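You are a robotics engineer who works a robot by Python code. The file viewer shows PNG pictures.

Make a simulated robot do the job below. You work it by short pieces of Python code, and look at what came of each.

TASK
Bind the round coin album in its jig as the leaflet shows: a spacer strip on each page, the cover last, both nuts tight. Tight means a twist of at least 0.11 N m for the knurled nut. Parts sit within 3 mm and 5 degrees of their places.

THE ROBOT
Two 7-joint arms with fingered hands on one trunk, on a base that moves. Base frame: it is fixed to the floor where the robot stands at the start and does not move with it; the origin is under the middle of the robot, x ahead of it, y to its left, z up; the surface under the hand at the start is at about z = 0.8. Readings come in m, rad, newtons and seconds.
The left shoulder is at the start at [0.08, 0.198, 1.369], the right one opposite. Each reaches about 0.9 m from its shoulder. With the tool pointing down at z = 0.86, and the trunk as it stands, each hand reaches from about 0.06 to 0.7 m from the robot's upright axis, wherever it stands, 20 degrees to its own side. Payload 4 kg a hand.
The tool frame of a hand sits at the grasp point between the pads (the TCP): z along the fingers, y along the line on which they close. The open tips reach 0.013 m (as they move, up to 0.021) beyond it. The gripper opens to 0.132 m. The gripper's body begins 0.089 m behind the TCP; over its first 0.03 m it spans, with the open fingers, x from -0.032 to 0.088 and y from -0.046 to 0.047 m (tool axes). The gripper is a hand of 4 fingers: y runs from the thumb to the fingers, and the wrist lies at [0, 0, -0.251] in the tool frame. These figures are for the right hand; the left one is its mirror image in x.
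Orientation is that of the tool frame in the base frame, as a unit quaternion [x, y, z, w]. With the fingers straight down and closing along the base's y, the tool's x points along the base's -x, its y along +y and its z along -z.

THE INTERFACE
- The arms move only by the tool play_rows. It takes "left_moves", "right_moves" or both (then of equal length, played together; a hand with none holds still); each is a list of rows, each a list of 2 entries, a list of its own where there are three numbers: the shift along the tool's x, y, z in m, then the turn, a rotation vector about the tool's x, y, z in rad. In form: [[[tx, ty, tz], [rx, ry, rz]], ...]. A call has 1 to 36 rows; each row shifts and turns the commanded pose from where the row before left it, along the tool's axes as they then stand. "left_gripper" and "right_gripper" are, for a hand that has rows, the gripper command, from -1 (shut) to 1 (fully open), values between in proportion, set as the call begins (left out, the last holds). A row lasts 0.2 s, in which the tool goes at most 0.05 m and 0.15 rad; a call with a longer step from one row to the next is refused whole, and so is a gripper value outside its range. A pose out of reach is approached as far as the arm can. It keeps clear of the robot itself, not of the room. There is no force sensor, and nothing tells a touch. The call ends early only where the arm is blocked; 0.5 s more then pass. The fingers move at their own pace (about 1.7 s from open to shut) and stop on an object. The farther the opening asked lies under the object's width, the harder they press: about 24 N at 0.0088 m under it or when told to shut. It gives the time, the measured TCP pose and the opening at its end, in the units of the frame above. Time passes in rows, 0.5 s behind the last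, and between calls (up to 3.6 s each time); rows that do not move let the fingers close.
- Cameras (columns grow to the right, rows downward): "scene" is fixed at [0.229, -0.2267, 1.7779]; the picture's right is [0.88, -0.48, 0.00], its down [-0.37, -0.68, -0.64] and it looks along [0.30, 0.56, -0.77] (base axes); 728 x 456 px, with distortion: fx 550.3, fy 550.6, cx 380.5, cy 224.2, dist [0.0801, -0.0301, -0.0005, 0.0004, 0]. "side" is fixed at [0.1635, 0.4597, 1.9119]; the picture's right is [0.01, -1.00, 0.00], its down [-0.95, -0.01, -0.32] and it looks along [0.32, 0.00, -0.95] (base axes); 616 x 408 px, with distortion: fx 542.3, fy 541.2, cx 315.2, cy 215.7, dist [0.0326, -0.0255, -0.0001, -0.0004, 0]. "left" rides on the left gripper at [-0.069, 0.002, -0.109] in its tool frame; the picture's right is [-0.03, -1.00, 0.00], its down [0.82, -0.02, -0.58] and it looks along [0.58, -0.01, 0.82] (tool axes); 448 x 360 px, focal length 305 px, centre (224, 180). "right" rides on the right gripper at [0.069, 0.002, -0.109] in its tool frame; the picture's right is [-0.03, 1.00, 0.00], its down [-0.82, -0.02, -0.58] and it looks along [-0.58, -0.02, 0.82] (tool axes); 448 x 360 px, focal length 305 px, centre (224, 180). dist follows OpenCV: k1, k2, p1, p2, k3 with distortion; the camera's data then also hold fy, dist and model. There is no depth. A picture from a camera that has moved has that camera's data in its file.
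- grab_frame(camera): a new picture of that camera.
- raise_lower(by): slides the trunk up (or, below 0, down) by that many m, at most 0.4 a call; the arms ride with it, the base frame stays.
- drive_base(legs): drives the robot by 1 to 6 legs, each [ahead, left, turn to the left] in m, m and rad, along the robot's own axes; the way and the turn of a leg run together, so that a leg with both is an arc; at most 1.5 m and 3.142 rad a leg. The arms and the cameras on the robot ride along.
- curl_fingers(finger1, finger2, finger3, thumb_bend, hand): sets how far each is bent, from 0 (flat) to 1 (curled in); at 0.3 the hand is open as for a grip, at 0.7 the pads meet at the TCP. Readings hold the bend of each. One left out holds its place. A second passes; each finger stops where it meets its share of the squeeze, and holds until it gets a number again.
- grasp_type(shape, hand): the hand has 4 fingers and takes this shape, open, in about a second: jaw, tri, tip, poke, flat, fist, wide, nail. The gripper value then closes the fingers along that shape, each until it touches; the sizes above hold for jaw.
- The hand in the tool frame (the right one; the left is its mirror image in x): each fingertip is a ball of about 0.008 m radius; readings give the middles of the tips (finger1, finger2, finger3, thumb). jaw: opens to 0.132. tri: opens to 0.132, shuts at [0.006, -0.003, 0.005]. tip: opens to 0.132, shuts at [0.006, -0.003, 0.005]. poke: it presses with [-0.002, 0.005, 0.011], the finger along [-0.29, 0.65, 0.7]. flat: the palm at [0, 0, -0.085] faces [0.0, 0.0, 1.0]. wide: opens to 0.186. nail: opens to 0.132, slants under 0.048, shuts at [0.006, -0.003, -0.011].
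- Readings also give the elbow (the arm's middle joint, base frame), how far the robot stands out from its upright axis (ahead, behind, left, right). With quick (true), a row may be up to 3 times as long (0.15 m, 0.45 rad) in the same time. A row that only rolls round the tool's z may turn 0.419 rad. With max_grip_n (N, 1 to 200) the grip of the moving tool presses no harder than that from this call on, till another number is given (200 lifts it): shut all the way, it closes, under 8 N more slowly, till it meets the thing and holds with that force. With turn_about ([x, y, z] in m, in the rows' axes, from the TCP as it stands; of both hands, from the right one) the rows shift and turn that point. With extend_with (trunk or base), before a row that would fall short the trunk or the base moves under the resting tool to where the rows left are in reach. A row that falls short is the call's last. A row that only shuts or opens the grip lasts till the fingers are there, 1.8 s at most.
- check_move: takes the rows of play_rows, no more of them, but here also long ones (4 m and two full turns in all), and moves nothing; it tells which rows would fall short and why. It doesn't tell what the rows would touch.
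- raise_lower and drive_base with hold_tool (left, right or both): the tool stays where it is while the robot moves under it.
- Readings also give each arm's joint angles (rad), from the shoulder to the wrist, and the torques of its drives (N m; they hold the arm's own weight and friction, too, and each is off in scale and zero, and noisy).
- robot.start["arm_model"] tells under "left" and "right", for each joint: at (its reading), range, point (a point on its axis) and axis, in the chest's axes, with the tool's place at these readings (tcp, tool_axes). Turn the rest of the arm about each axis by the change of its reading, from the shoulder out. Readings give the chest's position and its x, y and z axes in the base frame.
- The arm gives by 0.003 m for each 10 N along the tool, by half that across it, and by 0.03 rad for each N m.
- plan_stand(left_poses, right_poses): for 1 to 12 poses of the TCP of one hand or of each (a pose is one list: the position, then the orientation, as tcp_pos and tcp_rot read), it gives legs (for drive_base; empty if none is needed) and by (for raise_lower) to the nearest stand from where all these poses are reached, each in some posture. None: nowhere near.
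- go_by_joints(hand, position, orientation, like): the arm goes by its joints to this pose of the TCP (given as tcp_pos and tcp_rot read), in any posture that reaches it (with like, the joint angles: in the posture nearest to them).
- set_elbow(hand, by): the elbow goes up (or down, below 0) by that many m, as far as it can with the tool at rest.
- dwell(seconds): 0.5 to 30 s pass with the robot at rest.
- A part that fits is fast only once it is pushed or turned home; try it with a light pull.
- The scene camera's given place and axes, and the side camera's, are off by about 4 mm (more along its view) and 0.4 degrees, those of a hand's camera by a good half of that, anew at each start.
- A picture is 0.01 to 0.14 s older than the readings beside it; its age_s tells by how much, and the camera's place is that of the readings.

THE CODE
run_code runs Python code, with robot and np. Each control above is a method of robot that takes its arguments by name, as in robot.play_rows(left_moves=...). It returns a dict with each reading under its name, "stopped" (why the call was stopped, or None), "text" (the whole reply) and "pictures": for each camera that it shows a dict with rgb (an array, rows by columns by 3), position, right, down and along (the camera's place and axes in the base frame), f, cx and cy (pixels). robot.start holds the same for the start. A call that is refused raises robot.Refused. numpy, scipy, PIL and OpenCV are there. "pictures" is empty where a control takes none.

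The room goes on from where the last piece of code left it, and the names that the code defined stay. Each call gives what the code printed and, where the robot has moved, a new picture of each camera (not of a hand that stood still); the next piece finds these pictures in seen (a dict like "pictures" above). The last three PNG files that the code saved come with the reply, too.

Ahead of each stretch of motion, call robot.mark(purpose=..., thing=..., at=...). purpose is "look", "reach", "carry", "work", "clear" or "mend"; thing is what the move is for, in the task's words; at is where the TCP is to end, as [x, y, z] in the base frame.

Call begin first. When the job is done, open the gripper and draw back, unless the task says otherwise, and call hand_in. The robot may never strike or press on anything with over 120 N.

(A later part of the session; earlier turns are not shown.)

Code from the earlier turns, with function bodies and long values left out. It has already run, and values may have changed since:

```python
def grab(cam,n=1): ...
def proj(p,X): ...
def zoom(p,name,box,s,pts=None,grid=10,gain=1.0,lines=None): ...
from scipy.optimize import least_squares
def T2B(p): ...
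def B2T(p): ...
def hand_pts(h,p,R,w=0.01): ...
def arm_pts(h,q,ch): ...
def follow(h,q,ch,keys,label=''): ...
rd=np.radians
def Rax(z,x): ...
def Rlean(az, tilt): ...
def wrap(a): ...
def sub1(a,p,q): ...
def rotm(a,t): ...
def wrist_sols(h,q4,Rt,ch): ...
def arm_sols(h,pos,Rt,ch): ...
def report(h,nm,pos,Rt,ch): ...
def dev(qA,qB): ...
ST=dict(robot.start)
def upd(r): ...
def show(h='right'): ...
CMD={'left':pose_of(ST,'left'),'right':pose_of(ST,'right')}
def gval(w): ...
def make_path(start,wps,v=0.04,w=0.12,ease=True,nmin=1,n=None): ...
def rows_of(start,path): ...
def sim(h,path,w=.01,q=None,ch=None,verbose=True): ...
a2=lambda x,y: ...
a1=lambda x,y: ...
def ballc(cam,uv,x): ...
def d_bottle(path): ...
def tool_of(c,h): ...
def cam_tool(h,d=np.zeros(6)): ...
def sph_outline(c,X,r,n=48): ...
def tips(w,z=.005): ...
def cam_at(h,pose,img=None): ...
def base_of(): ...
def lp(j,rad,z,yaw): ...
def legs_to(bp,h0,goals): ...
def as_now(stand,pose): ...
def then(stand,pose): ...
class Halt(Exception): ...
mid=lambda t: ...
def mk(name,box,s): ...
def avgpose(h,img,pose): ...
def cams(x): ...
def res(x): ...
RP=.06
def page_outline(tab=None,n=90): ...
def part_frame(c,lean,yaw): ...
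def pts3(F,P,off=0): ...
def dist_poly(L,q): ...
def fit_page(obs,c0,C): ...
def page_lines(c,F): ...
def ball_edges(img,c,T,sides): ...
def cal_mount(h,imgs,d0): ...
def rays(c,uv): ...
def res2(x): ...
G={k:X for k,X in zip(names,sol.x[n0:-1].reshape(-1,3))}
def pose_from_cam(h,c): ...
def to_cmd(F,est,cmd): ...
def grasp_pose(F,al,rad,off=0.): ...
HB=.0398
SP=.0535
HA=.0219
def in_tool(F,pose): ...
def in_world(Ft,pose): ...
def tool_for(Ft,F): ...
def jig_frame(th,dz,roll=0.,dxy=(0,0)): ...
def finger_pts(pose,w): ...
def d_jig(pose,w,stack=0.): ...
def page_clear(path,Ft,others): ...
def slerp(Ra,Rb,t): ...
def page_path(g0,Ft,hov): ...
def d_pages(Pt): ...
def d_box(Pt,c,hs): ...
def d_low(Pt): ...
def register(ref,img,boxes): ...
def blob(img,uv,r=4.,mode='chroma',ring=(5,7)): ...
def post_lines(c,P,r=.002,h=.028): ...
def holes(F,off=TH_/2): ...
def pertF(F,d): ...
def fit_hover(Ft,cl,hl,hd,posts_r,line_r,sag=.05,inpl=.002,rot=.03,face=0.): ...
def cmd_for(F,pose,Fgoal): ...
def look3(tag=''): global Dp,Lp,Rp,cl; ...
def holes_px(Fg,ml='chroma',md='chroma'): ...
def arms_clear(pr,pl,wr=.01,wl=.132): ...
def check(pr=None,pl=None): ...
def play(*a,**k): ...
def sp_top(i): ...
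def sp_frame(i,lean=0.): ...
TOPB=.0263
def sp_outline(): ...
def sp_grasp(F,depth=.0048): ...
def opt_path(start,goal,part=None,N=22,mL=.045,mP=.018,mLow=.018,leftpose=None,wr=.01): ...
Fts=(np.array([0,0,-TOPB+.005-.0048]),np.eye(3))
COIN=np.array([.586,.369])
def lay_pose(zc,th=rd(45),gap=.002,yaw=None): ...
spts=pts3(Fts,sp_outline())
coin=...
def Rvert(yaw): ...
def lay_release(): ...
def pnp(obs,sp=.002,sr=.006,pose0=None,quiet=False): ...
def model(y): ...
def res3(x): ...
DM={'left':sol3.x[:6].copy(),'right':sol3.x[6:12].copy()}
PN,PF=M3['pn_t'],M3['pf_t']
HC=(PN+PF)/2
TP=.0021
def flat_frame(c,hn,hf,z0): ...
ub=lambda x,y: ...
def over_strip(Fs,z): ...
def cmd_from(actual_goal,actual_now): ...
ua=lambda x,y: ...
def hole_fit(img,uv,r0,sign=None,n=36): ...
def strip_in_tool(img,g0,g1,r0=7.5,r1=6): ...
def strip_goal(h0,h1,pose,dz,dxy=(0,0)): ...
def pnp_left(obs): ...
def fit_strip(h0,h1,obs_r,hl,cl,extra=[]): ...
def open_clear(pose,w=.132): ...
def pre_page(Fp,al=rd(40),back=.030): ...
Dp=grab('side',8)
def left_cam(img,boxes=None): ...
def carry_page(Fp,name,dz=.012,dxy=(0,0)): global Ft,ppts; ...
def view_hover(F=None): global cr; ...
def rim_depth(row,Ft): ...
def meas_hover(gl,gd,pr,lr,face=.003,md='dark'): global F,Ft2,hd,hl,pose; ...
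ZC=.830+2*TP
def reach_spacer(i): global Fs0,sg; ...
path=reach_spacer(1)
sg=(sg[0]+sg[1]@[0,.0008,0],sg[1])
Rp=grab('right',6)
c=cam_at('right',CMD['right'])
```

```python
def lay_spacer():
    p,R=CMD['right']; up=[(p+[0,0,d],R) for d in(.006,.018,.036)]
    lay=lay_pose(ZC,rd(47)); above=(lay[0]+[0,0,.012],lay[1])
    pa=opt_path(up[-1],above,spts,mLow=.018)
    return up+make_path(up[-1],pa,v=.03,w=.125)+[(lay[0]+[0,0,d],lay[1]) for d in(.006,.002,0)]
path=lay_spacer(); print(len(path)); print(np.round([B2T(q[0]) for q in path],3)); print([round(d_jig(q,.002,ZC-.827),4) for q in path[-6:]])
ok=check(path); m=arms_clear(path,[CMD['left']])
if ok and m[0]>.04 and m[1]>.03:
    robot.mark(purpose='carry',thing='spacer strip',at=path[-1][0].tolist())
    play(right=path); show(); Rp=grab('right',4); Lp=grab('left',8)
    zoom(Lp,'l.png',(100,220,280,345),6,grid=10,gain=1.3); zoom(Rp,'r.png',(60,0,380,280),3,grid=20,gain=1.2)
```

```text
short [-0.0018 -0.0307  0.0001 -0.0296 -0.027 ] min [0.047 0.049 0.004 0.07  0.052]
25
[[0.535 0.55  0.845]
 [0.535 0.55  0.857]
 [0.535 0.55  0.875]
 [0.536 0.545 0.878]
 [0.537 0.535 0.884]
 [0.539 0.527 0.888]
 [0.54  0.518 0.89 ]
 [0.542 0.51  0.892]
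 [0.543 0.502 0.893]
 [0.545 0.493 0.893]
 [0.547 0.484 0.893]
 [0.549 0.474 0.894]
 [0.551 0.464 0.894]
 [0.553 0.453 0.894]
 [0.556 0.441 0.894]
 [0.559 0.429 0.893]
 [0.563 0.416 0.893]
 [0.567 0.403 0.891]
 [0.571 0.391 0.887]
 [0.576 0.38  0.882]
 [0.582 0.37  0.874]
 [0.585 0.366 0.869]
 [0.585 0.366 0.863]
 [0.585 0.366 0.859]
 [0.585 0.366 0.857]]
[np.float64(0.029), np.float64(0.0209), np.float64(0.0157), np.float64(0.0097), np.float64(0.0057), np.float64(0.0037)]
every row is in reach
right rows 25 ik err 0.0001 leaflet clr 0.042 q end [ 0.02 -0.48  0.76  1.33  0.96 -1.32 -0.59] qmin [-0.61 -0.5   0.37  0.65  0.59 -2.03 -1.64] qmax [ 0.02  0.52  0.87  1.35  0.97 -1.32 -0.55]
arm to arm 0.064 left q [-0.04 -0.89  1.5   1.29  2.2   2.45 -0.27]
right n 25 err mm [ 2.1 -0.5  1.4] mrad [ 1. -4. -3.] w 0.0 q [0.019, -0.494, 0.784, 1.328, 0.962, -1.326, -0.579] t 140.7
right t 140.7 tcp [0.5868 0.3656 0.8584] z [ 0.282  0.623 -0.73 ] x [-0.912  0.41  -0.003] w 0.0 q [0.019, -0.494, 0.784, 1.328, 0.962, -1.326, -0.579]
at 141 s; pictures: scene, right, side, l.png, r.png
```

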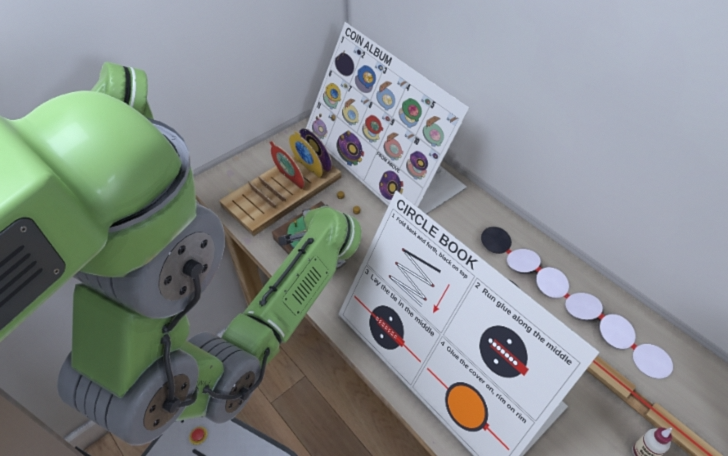

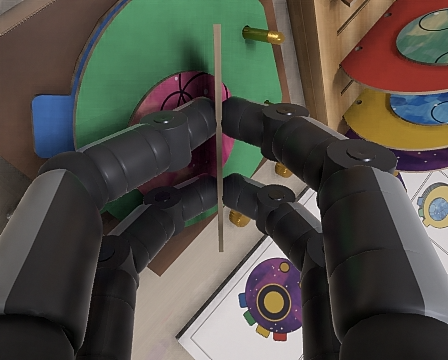

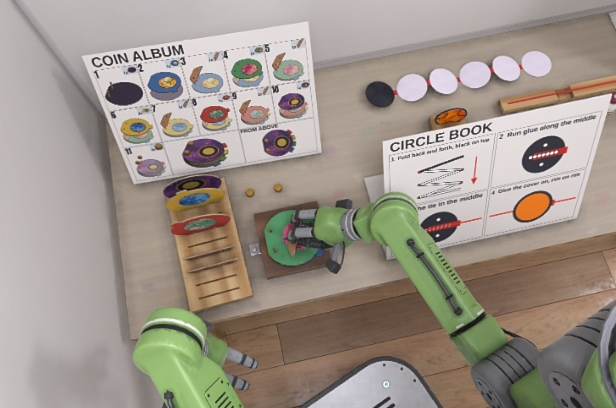

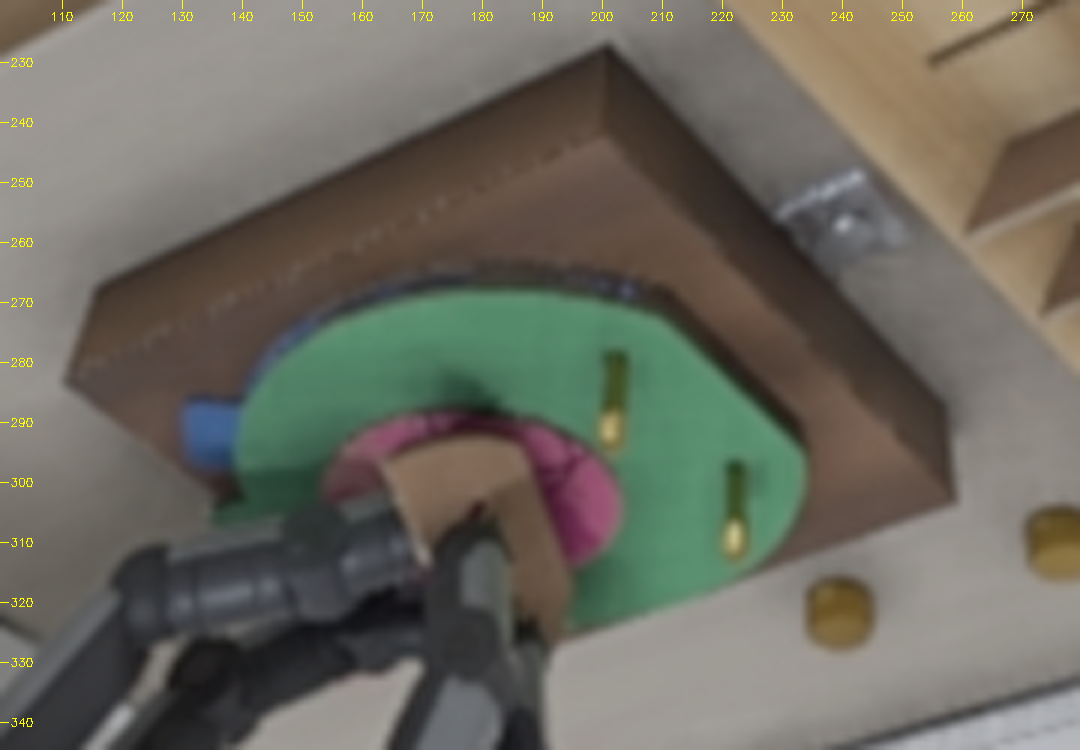

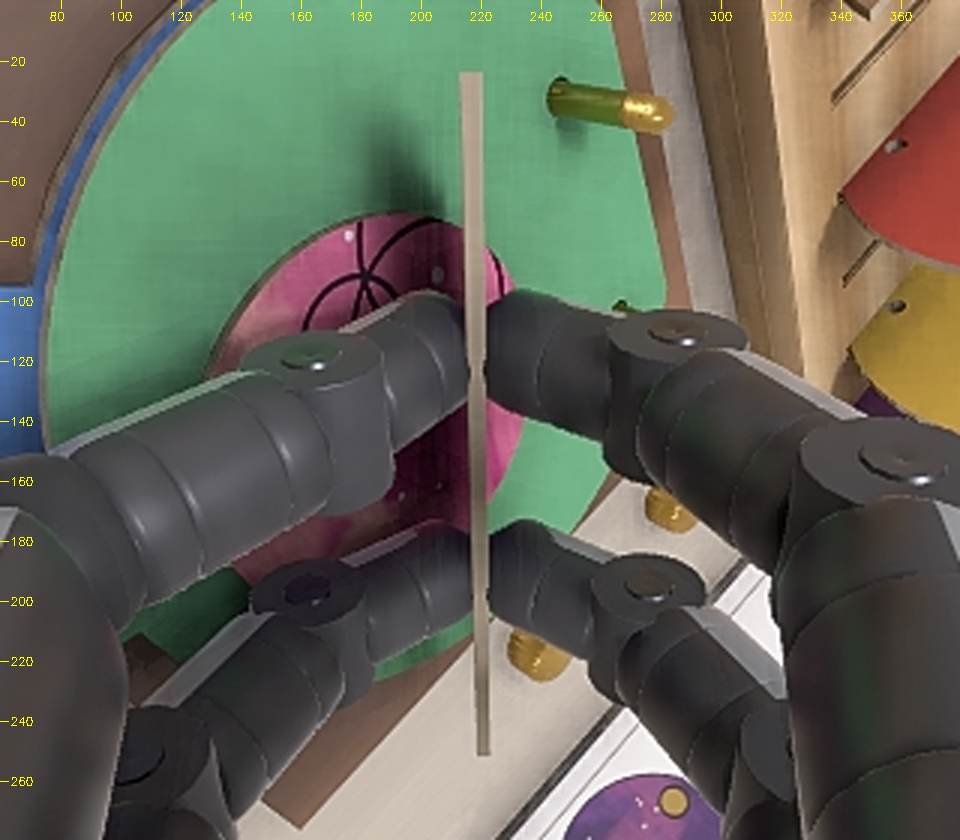

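```python
def release_spacer():
    global Rp,Lp,Dp
    pa,top=lay_release()
    if not check(pa): return
    robot.mark(purpose='clear',thing='spacer strip',at=top[0].tolist())
    play(right=pa,rg=gval(.009),max_grip_n=30)
    upd(robot.grasp_type(shape='nail',hand='right')); show()
    Rp=grab('right',6); Lp=grab('left',8); c=cam_at('right',CMD['right'])
    zoom(Rp,'r.png',(60,0,380,260),3.5,grid=20,gain=1.2,pts=proj(c,[PN,PF,G['j_nr'],G['j_fr'],G['j_fl'],G['screw']]))
    zoom(Lp,'l.png',(100,220,280,345),6,grid=10,gain=1.3)
    print(np.round(proj(c,[PN,PF,G['j_nr'],G['j_fr'],G['j_fl'],G['screw']]),1))
release_spacer()
```

```text
every row is in reach
right n 15 err mm [ 1.  -0.5  2.4] mrad [ 3.  3. -6.] w 0.0098 q [-0.271, -0.103, 1.031, 0.813, 0.757, -2.164, 0.222] t 144.8
right t 145.7 tcp [0.5866 0.3681 0.8887] z [-0.001  0.004 -1.   ] x [-0.911  0.412  0.002] w 0.1244 q [-0.269, -0.105, 1.031, 0.815, 0.757, -2.162, 0.218]
[[306.9  40.6]
 [330.8 125.4]
 [ 62.5  36. ]
 [189.5 217.5]
 [378.4 151.1]
 [370.1  28.1]]
at 146 s; pictures: scene, right, side, r.png, l.png
```

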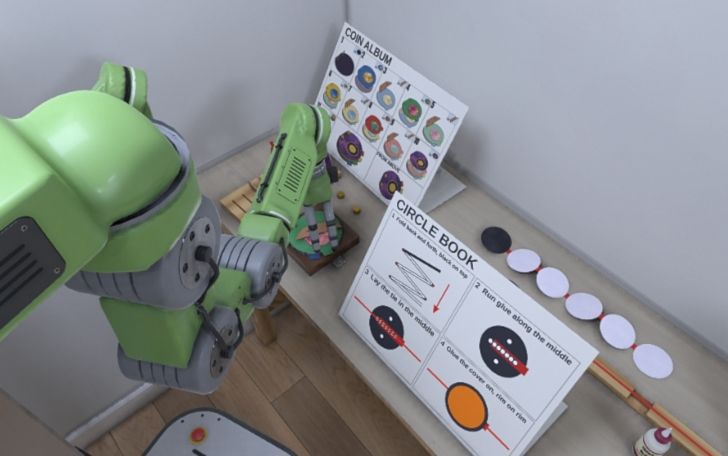

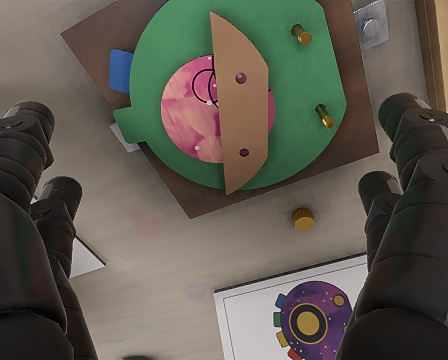

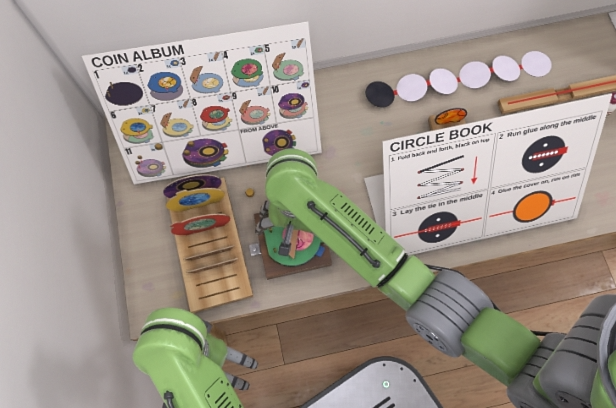

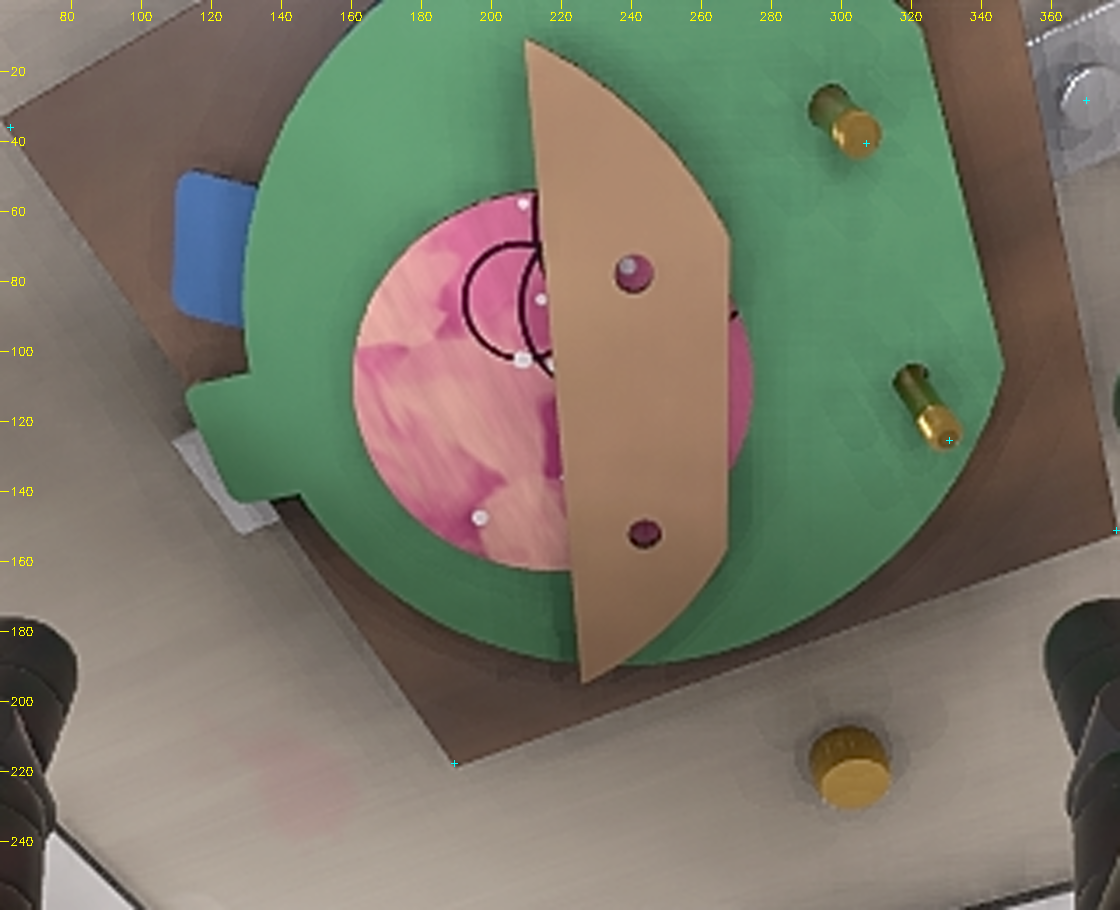

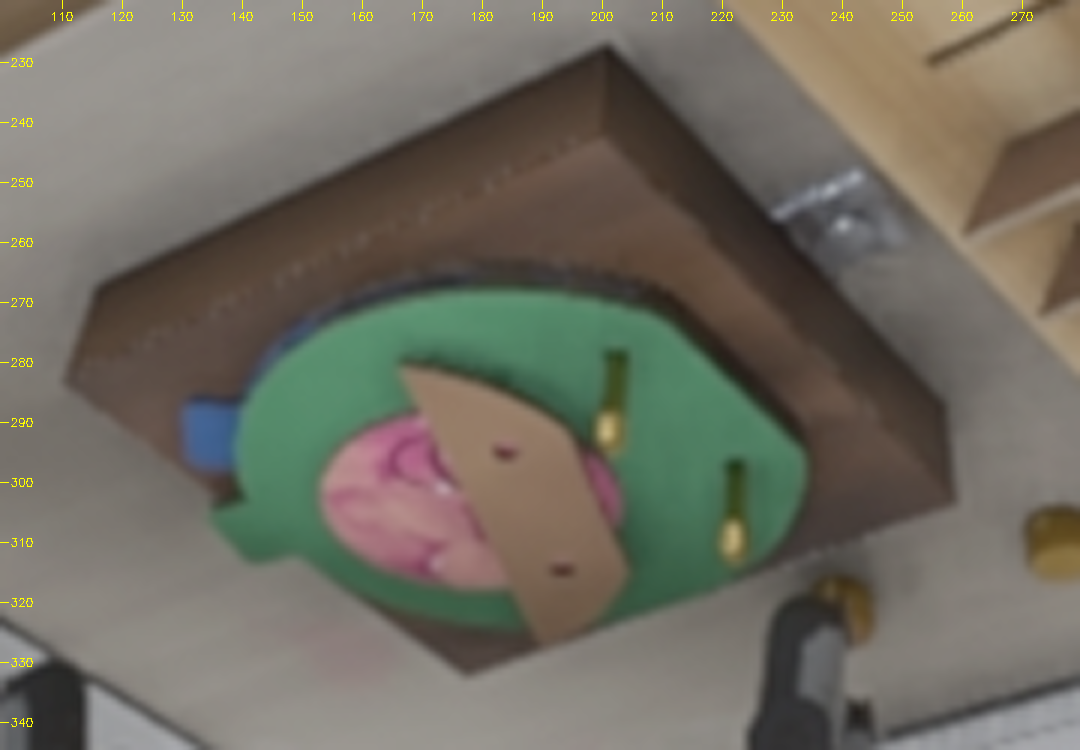

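```python
pose=pnp([(PN,(304.8,38.6)),(PF,(330,124.5)),(G['j_nr'],(60,34.3)),(G['j_fr'],(189.8,219)),(G['j_fl'],(378.8,152.3))])
c=cam_at('right',pose); hn=hole_fit(Rp,(241,77.8),5.7); hf=hole_fit(Rp,(244,152.1),4.6); print(hn,hf)
Fs=flat_frame(c,hn[:2],hf[:2],ZC+TP)
g=over_strip(Fs,ZC-.0029+.0014); print(B2T(g[0]))
print('posts in tool',[np.round(g[1].T@(P-g[0]),4) for P in(PN,PF)],'coin',np.round(g[1].T@(T2B([*COIN,ZC])-g[0]),4))
print({k:v for k,v in ST.items() if 'right' in k})
```

```text
pnp mm [ 1.5  0.6 -1.2] mrad [-3.  9. -2.] res px [ 0.6  0.   0.1  0.3  0.1  0.7 -1.5 -0.6  0.2 -0.8]
[240.6203  77.8062   5.5634   5.5982] [243.7462 152.1985   4.7081   4.0432]
top z by holes 0.8370, expected 0.8363 mid [0.5933 0.3808 0.8366] yaw -21.2
[0.5934 0.3809 0.8327]
posts in tool [array([ 0.0416,  0.0278, -0.0212]), array([ 0.0006,  0.0432, -0.0212])] coin [ 0.0026 -0.0138 -0.0015]
{'right_tcp_pos': [0.4801, 0.4991, 0.8887], 'right_tcp_rot': [0.09, 0.996, 0.002, -0.001], 'right_grip_width': 0.1244, 'right_shape': 'nail', 'right_bend': [0.31, 0.31, 0.31, 0.32], 'right_fingertips': [[0.0184, 0.0715, 0.0063], [-0.0179, 0.0731, 0.0061], [-0.0183, -0.074, 0.0062], [0.0177, -0.0734, 0.0055]], 'right_joint angles': [-0.269, -0.105, 1.031, 0.815, 0.757, -2.162, 0.218], 'right_joint torques': [0.14, 14.49, 13.17, 10.05, -0.02, -0.07, 0.01], 'right_elbow': [0.2788, 0.2678, 1.1212], "right joints allow a turn about the tool's z of": [2.967, -3.316], 'right hand out of reach, approached as far as the arm can': "row 10 (row 10: the arm would meet the robot's body; short by 0.007 m and 0.0 rad)"}
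at 146 s; pictures: none, as the robot has not moved
```

```python
g=over_strip(Fs,ZC+.030); gc=cmd_from(g,pose); print(B2T(gc[0]))
robot.mark(purpose='reach',thing='spacer strip',at=(gc[0]-[0,0,.033]).tolist())
play(right=make_path(CMD['right'],[gc],n=13),rg=gval(.036),max_grip_n=30); show(); print(ST['right_fingertips'])
Rp=grab('right',6); c=cam_at('right',CMD['right'])
zoom(Rp,'r.png',(60,0,380,260),3.5,grid=20,gain=1.2,pts=proj(c,[PN,PF,G['j_nr'],G['j_fr'],G['j_fl'],G['screw'],*holes(Fs)]))
print(np.round(proj(c,[PN,PF,G['j_nr'],G['j_fr'],G['j_fl'],G['screw'],*holes(Fs)]),1))
```

```text
[0.5918 0.3803 0.8654]
right n 13 err mm [ 1.3 -0.1  0.8] mrad [ 1. -3.  3.] w 0.0361 q [-0.288, -0.038, 0.935, 0.794, 0.693, -2.066, 0.122] t 148.7
right t 148.7 tcp [0.5931 0.3802 0.8662] z [ 0.012  0.005 -1.   ] x [-0.934  0.356 -0.01 ] w 0.0361 q [-0.288, -0.038, 0.935, 0.794, 0.693, -2.066, 0.122]
[[0.0186, 0.0262, -0.0108], [-0.0181, 0.026, -0.0103], [-0.0172, -0.0254, -0.0106], [0.0183, -0.0256, -0.0105]]
[[290.5  54.2]
 [314.8 148.2]
 [ 13.7  31.8]
 [161.4 234.4]
 [365.9 173.2]
 [362.4  40.9]
 [218.7  91.2]
 [221.2 170.2]]
at 149 s; pictures: scene, right, side, r.png
```

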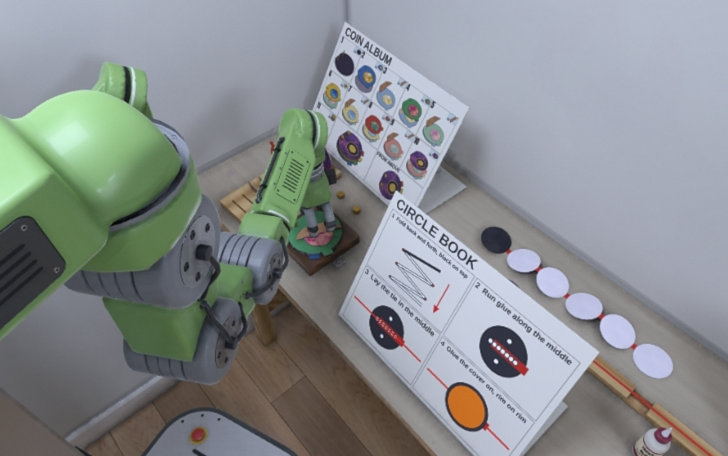

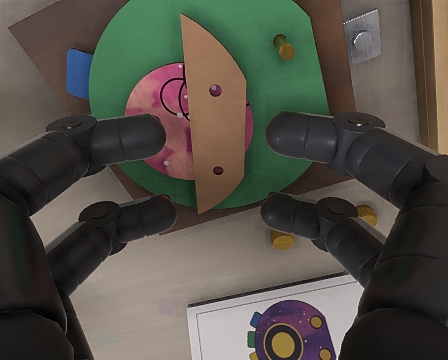

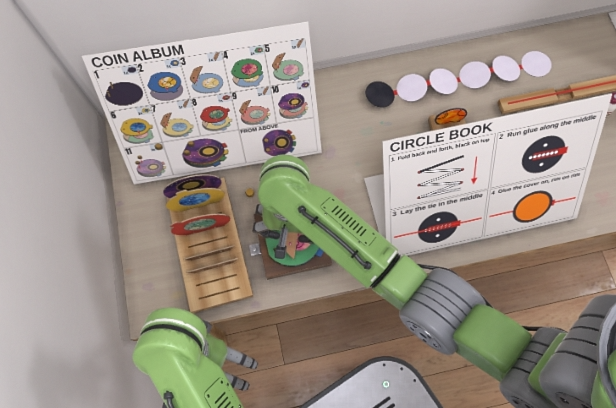

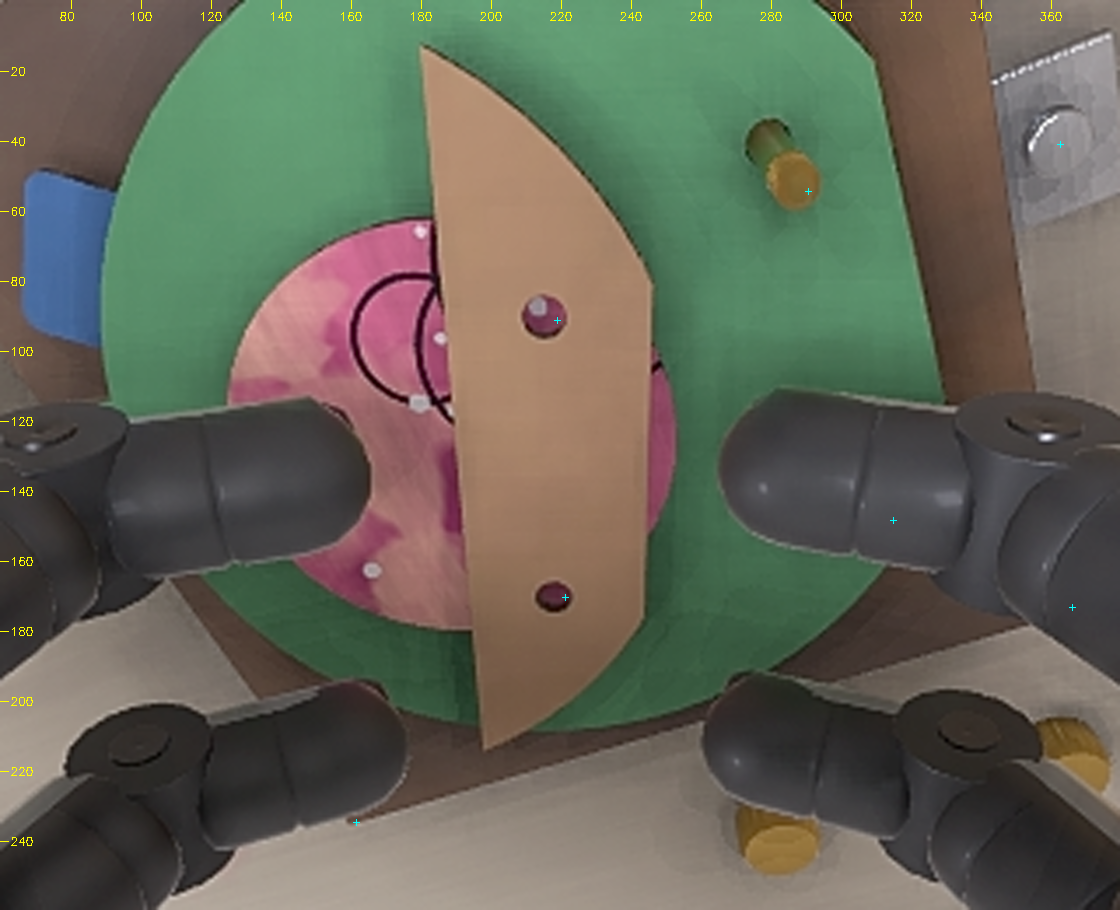

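```python
hn=hole_fit(Rp,(215.2,90),6.2); hf=hole_fit(Rp,(218,170),5)
H=holes(Fs)
pose=pnp([(PN,(287,51.7)),(G['j_fr'],(158.6,234.3)),(G['screw'],(362.4,40.3)),(H[0],hn[:2]),(H[1],hf[:2])])
g=over_strip(Fs,ZC-.0026); g=(g[0]+g[1][:,0]*.0028,g[1]); gc=cmd_from(g,pose); print(B2T(gc[0]),ZC-.0029)
gc=(np.r_[gc[0][:2],np.clip(gc[0][2],ZC-.0030,ZC-.0020)],gc[1]); print(B2T(gc[0]))
p0=CMD['right'][0]
path=make_path(CMD['right'],[(np.r_[gc[0][:2],gc[0][2]+.020],gc[1]),(gc[0]+[0,0,.003],gc[1])],v=.009)+[(gc[0]+[0,0,.001],gc[1]),gc]
play(right=path); print(ST['right_fingertips'])
Rp=grab('right',4); zoom(Rp,'r0.png',(110,0,350,270),3.5,grid=20,gain=1.3)
```

```text
pnp mm [ 1.8  1.3 -1.6] mrad [-7.  4.  2.] res px [ 0.2  0.5 -0.2  0.2 -0.5 -0.5  0.2 -0.2  0.3 -0.1]
[0.589  0.3807 0.8332] 0.8312999999999999
[0.589  0.3807 0.8322]
right n 7 err mm [0.7 0.7 0.2] mrad [ 0.  2. -3.] w 0.0361 q [-0.288, -0.014, 0.853, 0.777, 0.646, -1.958, 0.073] t 150.4
[[0.0186, 0.0262, -0.0108], [-0.0181, 0.026, -0.0103], [-0.0172, -0.0254, -0.0106], [0.0183, -0.0256, -0.0105]]
at 150 s; pictures: scene, right, side, r0.png
```

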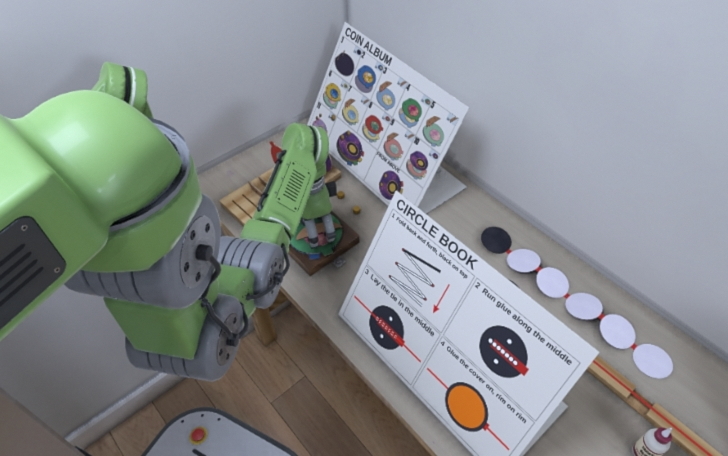

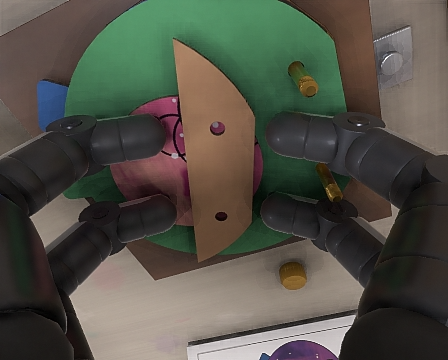

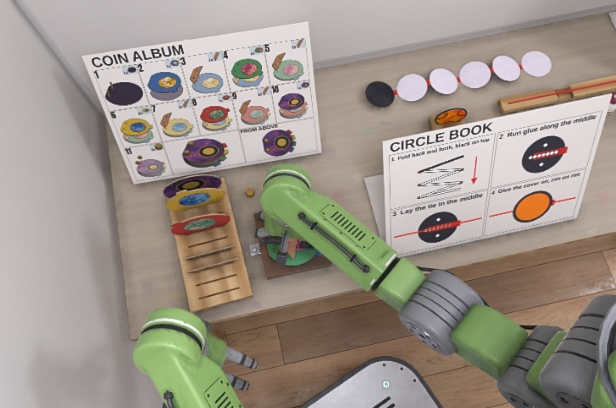

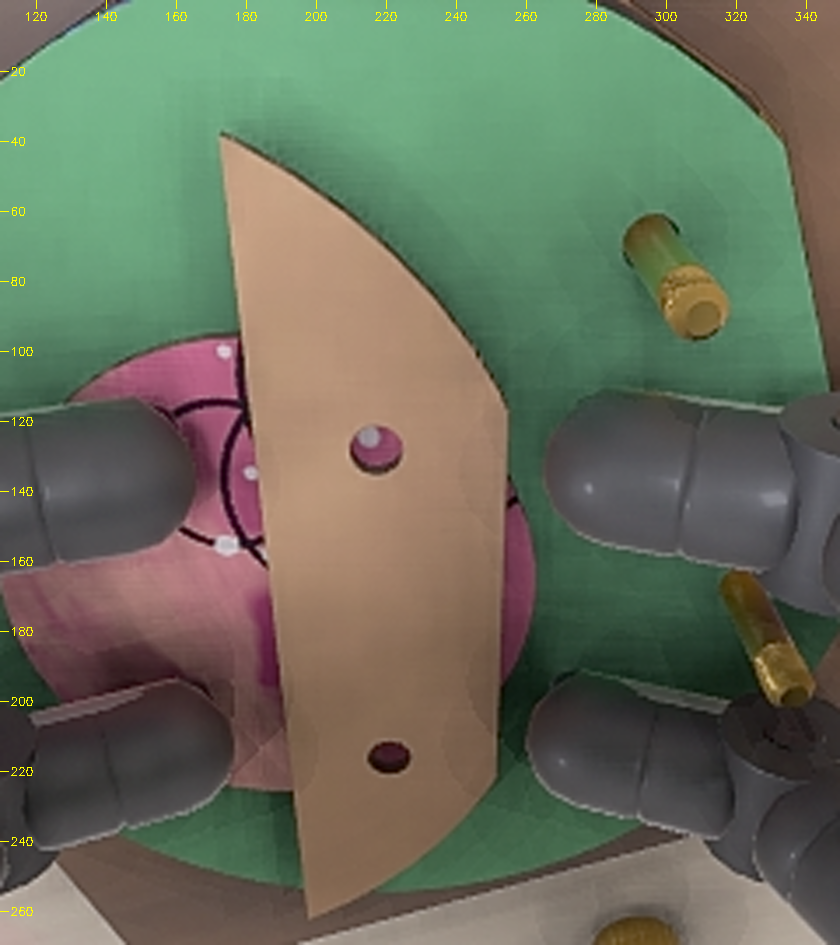

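```python
h0,h1=strip_in_tool(Rp,(217.1,128),(220.8,215.9))
def nail_lift(h0):
    p,R=CMD['right']; dz=float(np.clip(h0[2]+.0054,0,.0015)); print('extra down',dz)
    if dz>.0004: p=p-[0,0,dz]; play(right=[(p,R)])
    play(right=[(p,R)]*6,rg=-1,max_grip_n=5); print(ST['right_fingertips'])
    robot.mark(purpose='carry',thing='spacer strip',at=(HC-[0,0,PN[2]-ZC+.003]).tolist())
    top=.8611-p[2]; play(right=[(p+[0,0,d],R) for d in(.003,.008,*np.linspace(.008,top,4)[1:])]); show()
if -.0065<h0[2]<-.003:
    nail_lift(h0)
    Rp=grab('right',8); Lp=grab('left',8); c=cam_at('right',CMD['right'])
    zoom(Rp,'r.png',(0,0,448,280),2.5,grid=20,gain=1.2,pts=proj(c,[PN,PF,G['j_nr'],G['j_fr'],G['j_fl'],G['screw']]))
    print(np.round(proj(c,[PN,PF,G['j_nr'],G['j_fr'],G['j_fl'],G['screw']]),1))
```

```text
holes px [216.98 128.06   7.55   7.06] [220.77 216.     6.06   4.54] in tool [ 0.0187  0.0007 -0.0059] [-0.0251  0.0009 -0.0059]
extra down 0.0
right n 6 err mm [1.4 0.5 1.2] mrad [ 2.  1. -3.] w 0.0039 q [-0.286, -0.012, 0.853, 0.775, 0.646, -1.96, 0.073] t 152.4
[[0.0183, 0.0088, -0.011], [-0.0177, 0.008, -0.0107], [-0.0178, -0.0087, -0.0108], [0.0176, -0.0124, -0.0111]]
right n 5 err mm [0.2 0.2 1. ] mrad [ 0.  2. -5.] w 0.0 q [-0.288, -0.047, 0.941, 0.787, 0.696, -2.056, 0.126] t 154.1
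right t 154.1 tcp [0.5891 0.3809 0.8621] z [ 0.002  0.008 -1.   ] x [-0.93   0.368  0.001] w 0.0 q [-0.288, -0.047, 0.941, 0.787, 0.696, -2.056, 0.126]
[[293.2  64.5]
 [317.8 158. ]
 [ 12.7  41.9]
 [162.3 242.9]
 [368.9 181. ]
 [364.8  48.4]]
at 154 s; pictures: scene, right, side, r.png
```

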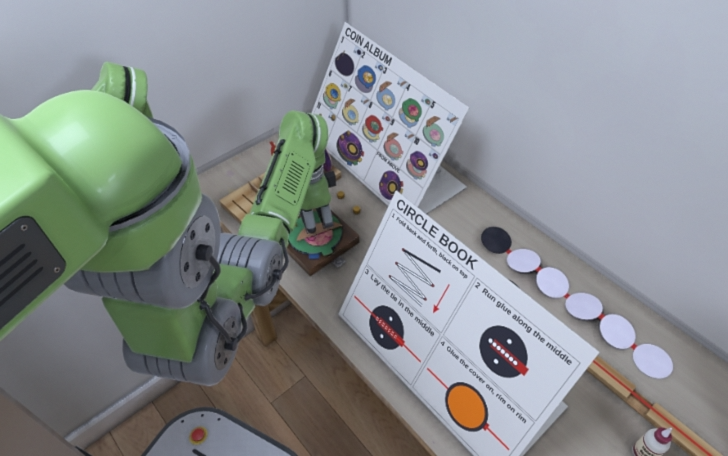

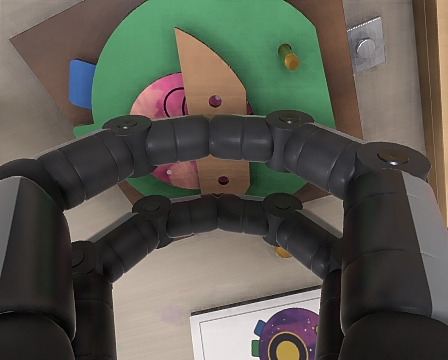

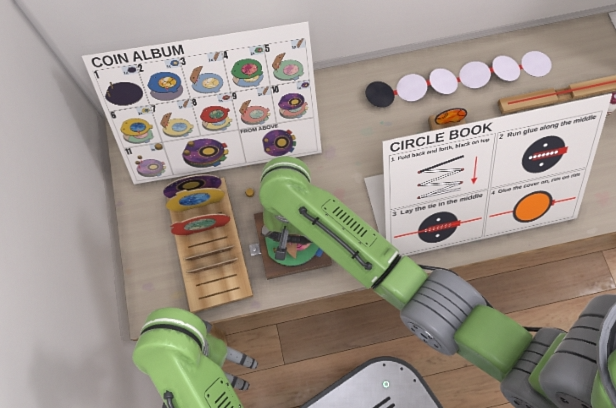

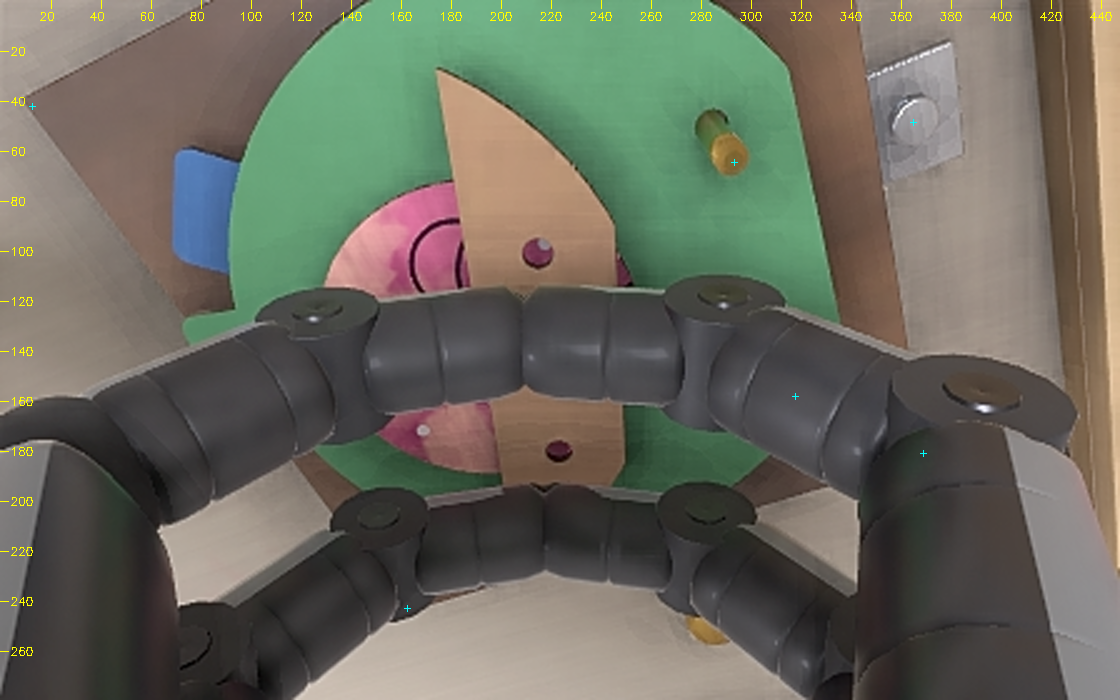

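```python
ct=cam_tool('right',DM['right'])
def strip_fit_tool(pts):
    # pts: (a,s) model coords of strip -> px ; level strip in tool frame, unknown x,y,z,yaw
    M=np.array([p[0] for p in pts]); uv=np.array([p[1] for p in pts])
    def r_(x):
        cs,sn=np.cos(x[3]),np.sin(x[3]); s=M[:,1]-HB
        P=np.c_[x[0]+cs*M[:,0]-sn*s,x[1]+sn*M[:,0]+cs*s,np.full(len(M),x[2])]; return (proj(ct,P)-uv).ravel()
    s=least_squares(r_,[0,0,-.005,0],x_scale=.001); print(np.round(s.x*1e3,2),np.round(s.fun,1))
ca=np.sqrt(RP**2-TOPB**2); cb=np.sqrt(RP**2-SP**2)
strip_fit_tool([((HA,HB),(210.1,119.8)),((-HA,HB),(215.8,209.9)),((ca,TOPB),(162.3,26.5)),((-ca,TOPB),(193.8,256.8))])
strip_fit_tool([((HA,HB),(217,128.06)),((-HA,HB),(220.8,216)),((ca,TOPB),(172.3,37.2)),((-ca,TOPB),(197.8,262))])
down=(CMD['right'][0]*[1,1,0]+[0,0,.8322],CMD['right'][1])
pd=pnp([(PN,(310.6,89.3)),(PF,(336.2,197.6)),(G['j_fr'],(155.6,280)),(G['screw'],(390,65.5))],pose0=down); print(pd[0][2])
pose=pnp([(PN,(291.6,62.5)),(G['j_nr'],(8.6,38.8)),(G['screw'],(365,47))])
c=cam_at('right',pose); hn=hole_fit(Rp,(214.5,100.6),6); hf=hole_fit(Rp,(223,179.5),5); print(hn,hf)
Fs=flat_frame(c,hn[:2],hf[:2],ZC+TP)
cl=left_cam(Lp); zoom(Lp,'l.png',(130,255,240,335),9,grid=10,gain=1.3,lines=[proj(cl,pts3(Fs,sp_outline(),.001)),proj(cl,coin(ZC))])
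```

```text
[ -0.76  -1.36  -3.99 -11.32] [ 0.6  0.2  0.5 -0.6 -0.4  0.1 -0.6  0.3]
[-3.89  1.02 -4.75 -2.45] [ 0.8  0.3  0.4 -0.5 -0.5  0.1 -0.6  0. ]
pnp mm [-0.4  0.1  0.6] mrad [-1. 17. -1.] res px [-0.1  0.6  1.   0.4 -0.6 -0.7 -0.7 -0.8]
0.8328204138464855
pnp mm [ 1.4  0.5 -1. ] mrad [-3.  0.  3.] res px [ 0.1 -0.   0.   0.1 -0.2 -0.1]
[214.6954 100.8555   6.268    6.0903] [223.0013 180.1134   5.273    4.2724]
top z by holes 0.8376, expected 0.8363 mid [0.5939 0.3803 0.837 ] yaw -17.6
left reg [[0.05, -0.18, 0.2], [-0.15, 0.04, 0.31], [-0.11, -0.2, 0.27], [-0.81, -0.64, 1.19]]
at 154 s; pictures: l.png
```

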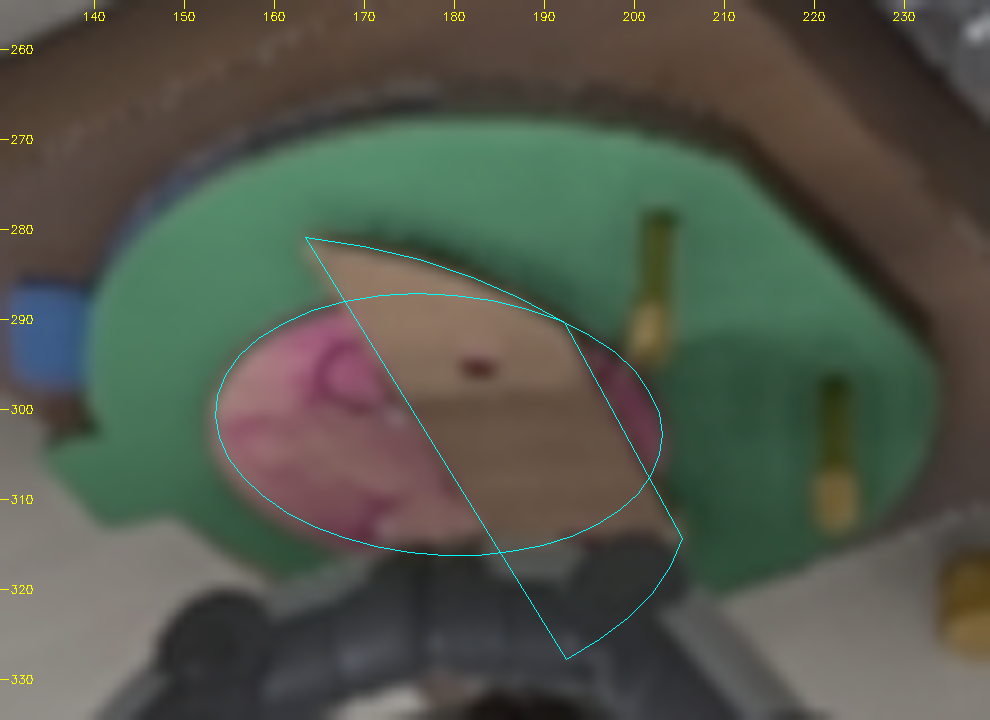

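```python
R=CMD['right'][1]; xt,yt=pose[1][:,0]*[1,1,0],pose[1][:,1]*[1,1,0]
mid=holes(Fs,0).mean(0); cc=T2B([*COIN,ZC]); print('strip mid from coin',(mid-cc)@xt,(mid-cc)@yt)
off=(CMD['right'][0]-pose[0])*[1,1,0]
A_=np.r_[(mid-.0025*yt+off)[:2],.8328]; B_=np.r_[(mid-((mid-cc)@yt-.002)*yt+off)[:2],.8328]
print(B2T(A_),B2T(B_),'post in tool',R.T@(PF-A_+off))
robot.mark(purpose='mend',thing='spacer strip',at=np.r_[B_[:2],.8307].tolist())
p0=CMD['right'][0]
pa=make_path(CMD['right'],[(np.r_[A_[:2],.857],R)],n=4)+make_path((np.r_[A_[:2],.857],R),[(A_+[0,0,.002],R)],v=.007)+[(A_,R)]*2
play(right=pa,rg=gval(.036),max_grip_n=30); print(ST['right_fingertips'])
Rp=grab('right',4); zoom(Rp,'r0.png',(110,0,350,270),3.5,grid=20,gain=1.3)
```

```text
strip mid from coin -0.0033241613468470914 0.013439028530182525
[0.5917 0.3775 0.8328] [0.5884 0.3692 0.8328] post in tool [ 0.0014  0.0462 -0.0208]
right n 11 err mm [ 1.9 -0.3  0.8] mrad [ 0.  2. -3.] w 0.0331 q [-0.278, -0.009, 0.855, 0.764, 0.644, -1.957, 0.063] t 157.3
[[0.018, 0.0256, -0.0109], [-0.018, 0.0264, -0.0099], [-0.0178, -0.0257, -0.0102], [0.0181, -0.0255, -0.0104]]
at 157 s; pictures: scene, right, side, r0.png
```

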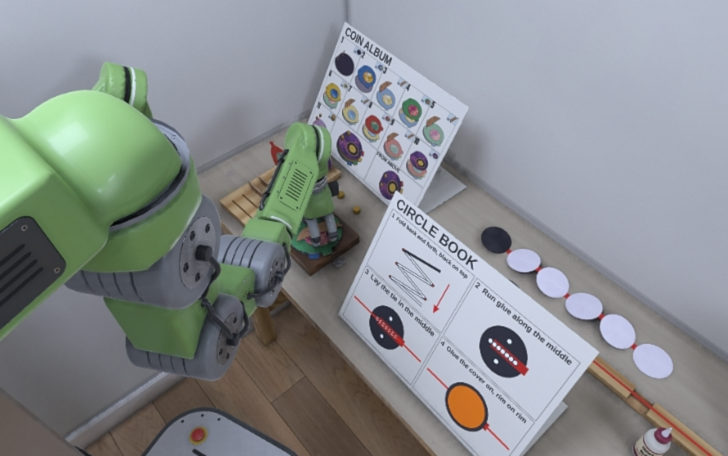

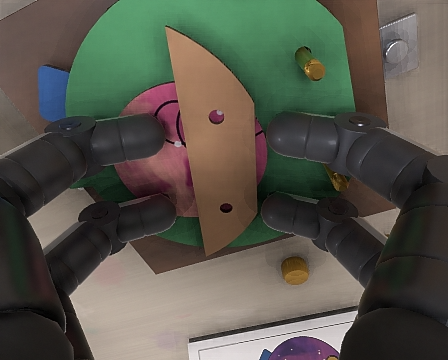

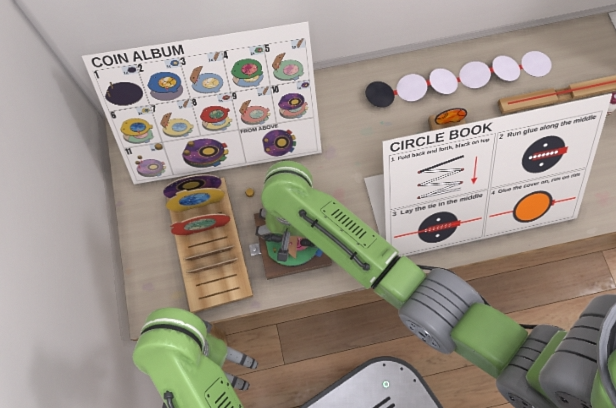

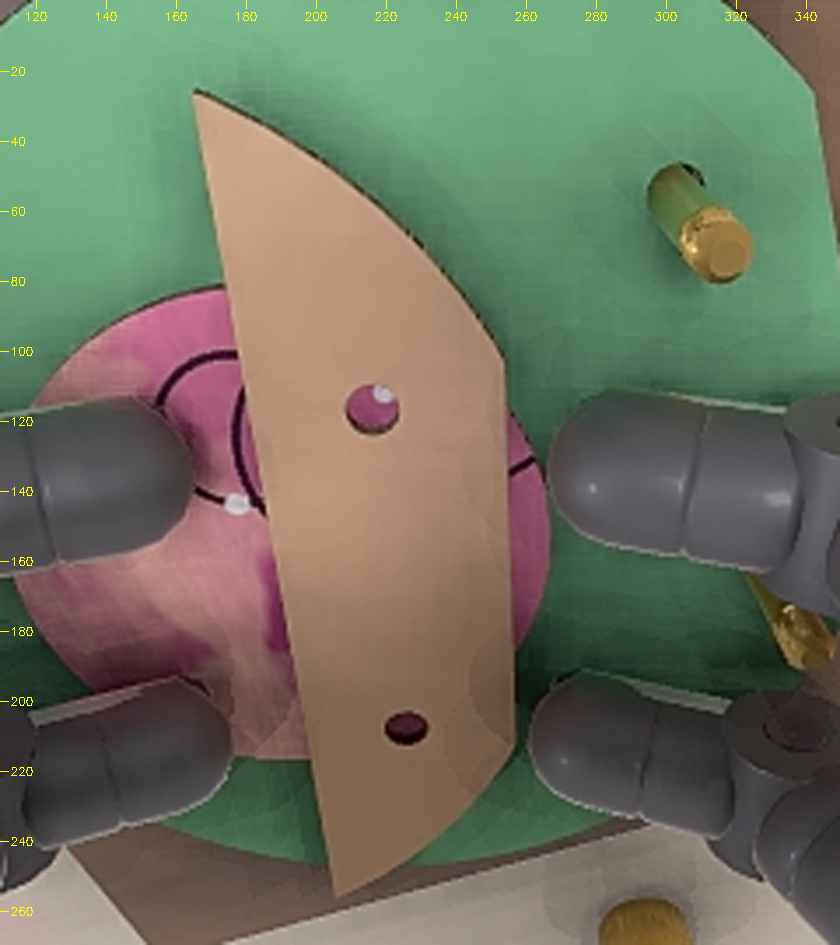

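```python
B2=B_+.001*pose[1][:,0]*[1,1,0]-.002*yt
play(right=make_path(CMD['right'],[(B2,R)],n=3)); print(ST['right_fingertips'])
Rp=grab('right',6); zoom(Rp,'r0.png',(110,0,350,270),3.5,grid=20,gain=1.3)
Lp=grab('left',12); zoom(Lp,'l.png',(130,255,240,335),9,grid=10,gain=1.3)
```

```text
right n 3 err mm [-0.1  1.2  1.7] mrad [ 2.  1. -3.] w 0.0332 q [-0.267, -0.058, 0.881, 0.798, 0.649, -1.969, 0.058] t 158.2
[[0.018, 0.0256, -0.0109], [-0.018, 0.0264, -0.0099], [-0.0178, -0.0257, -0.0102], [0.0181, -0.0255, -0.0104]]
at 158 s; pictures: scene, right, side, r0.png, l.png
```

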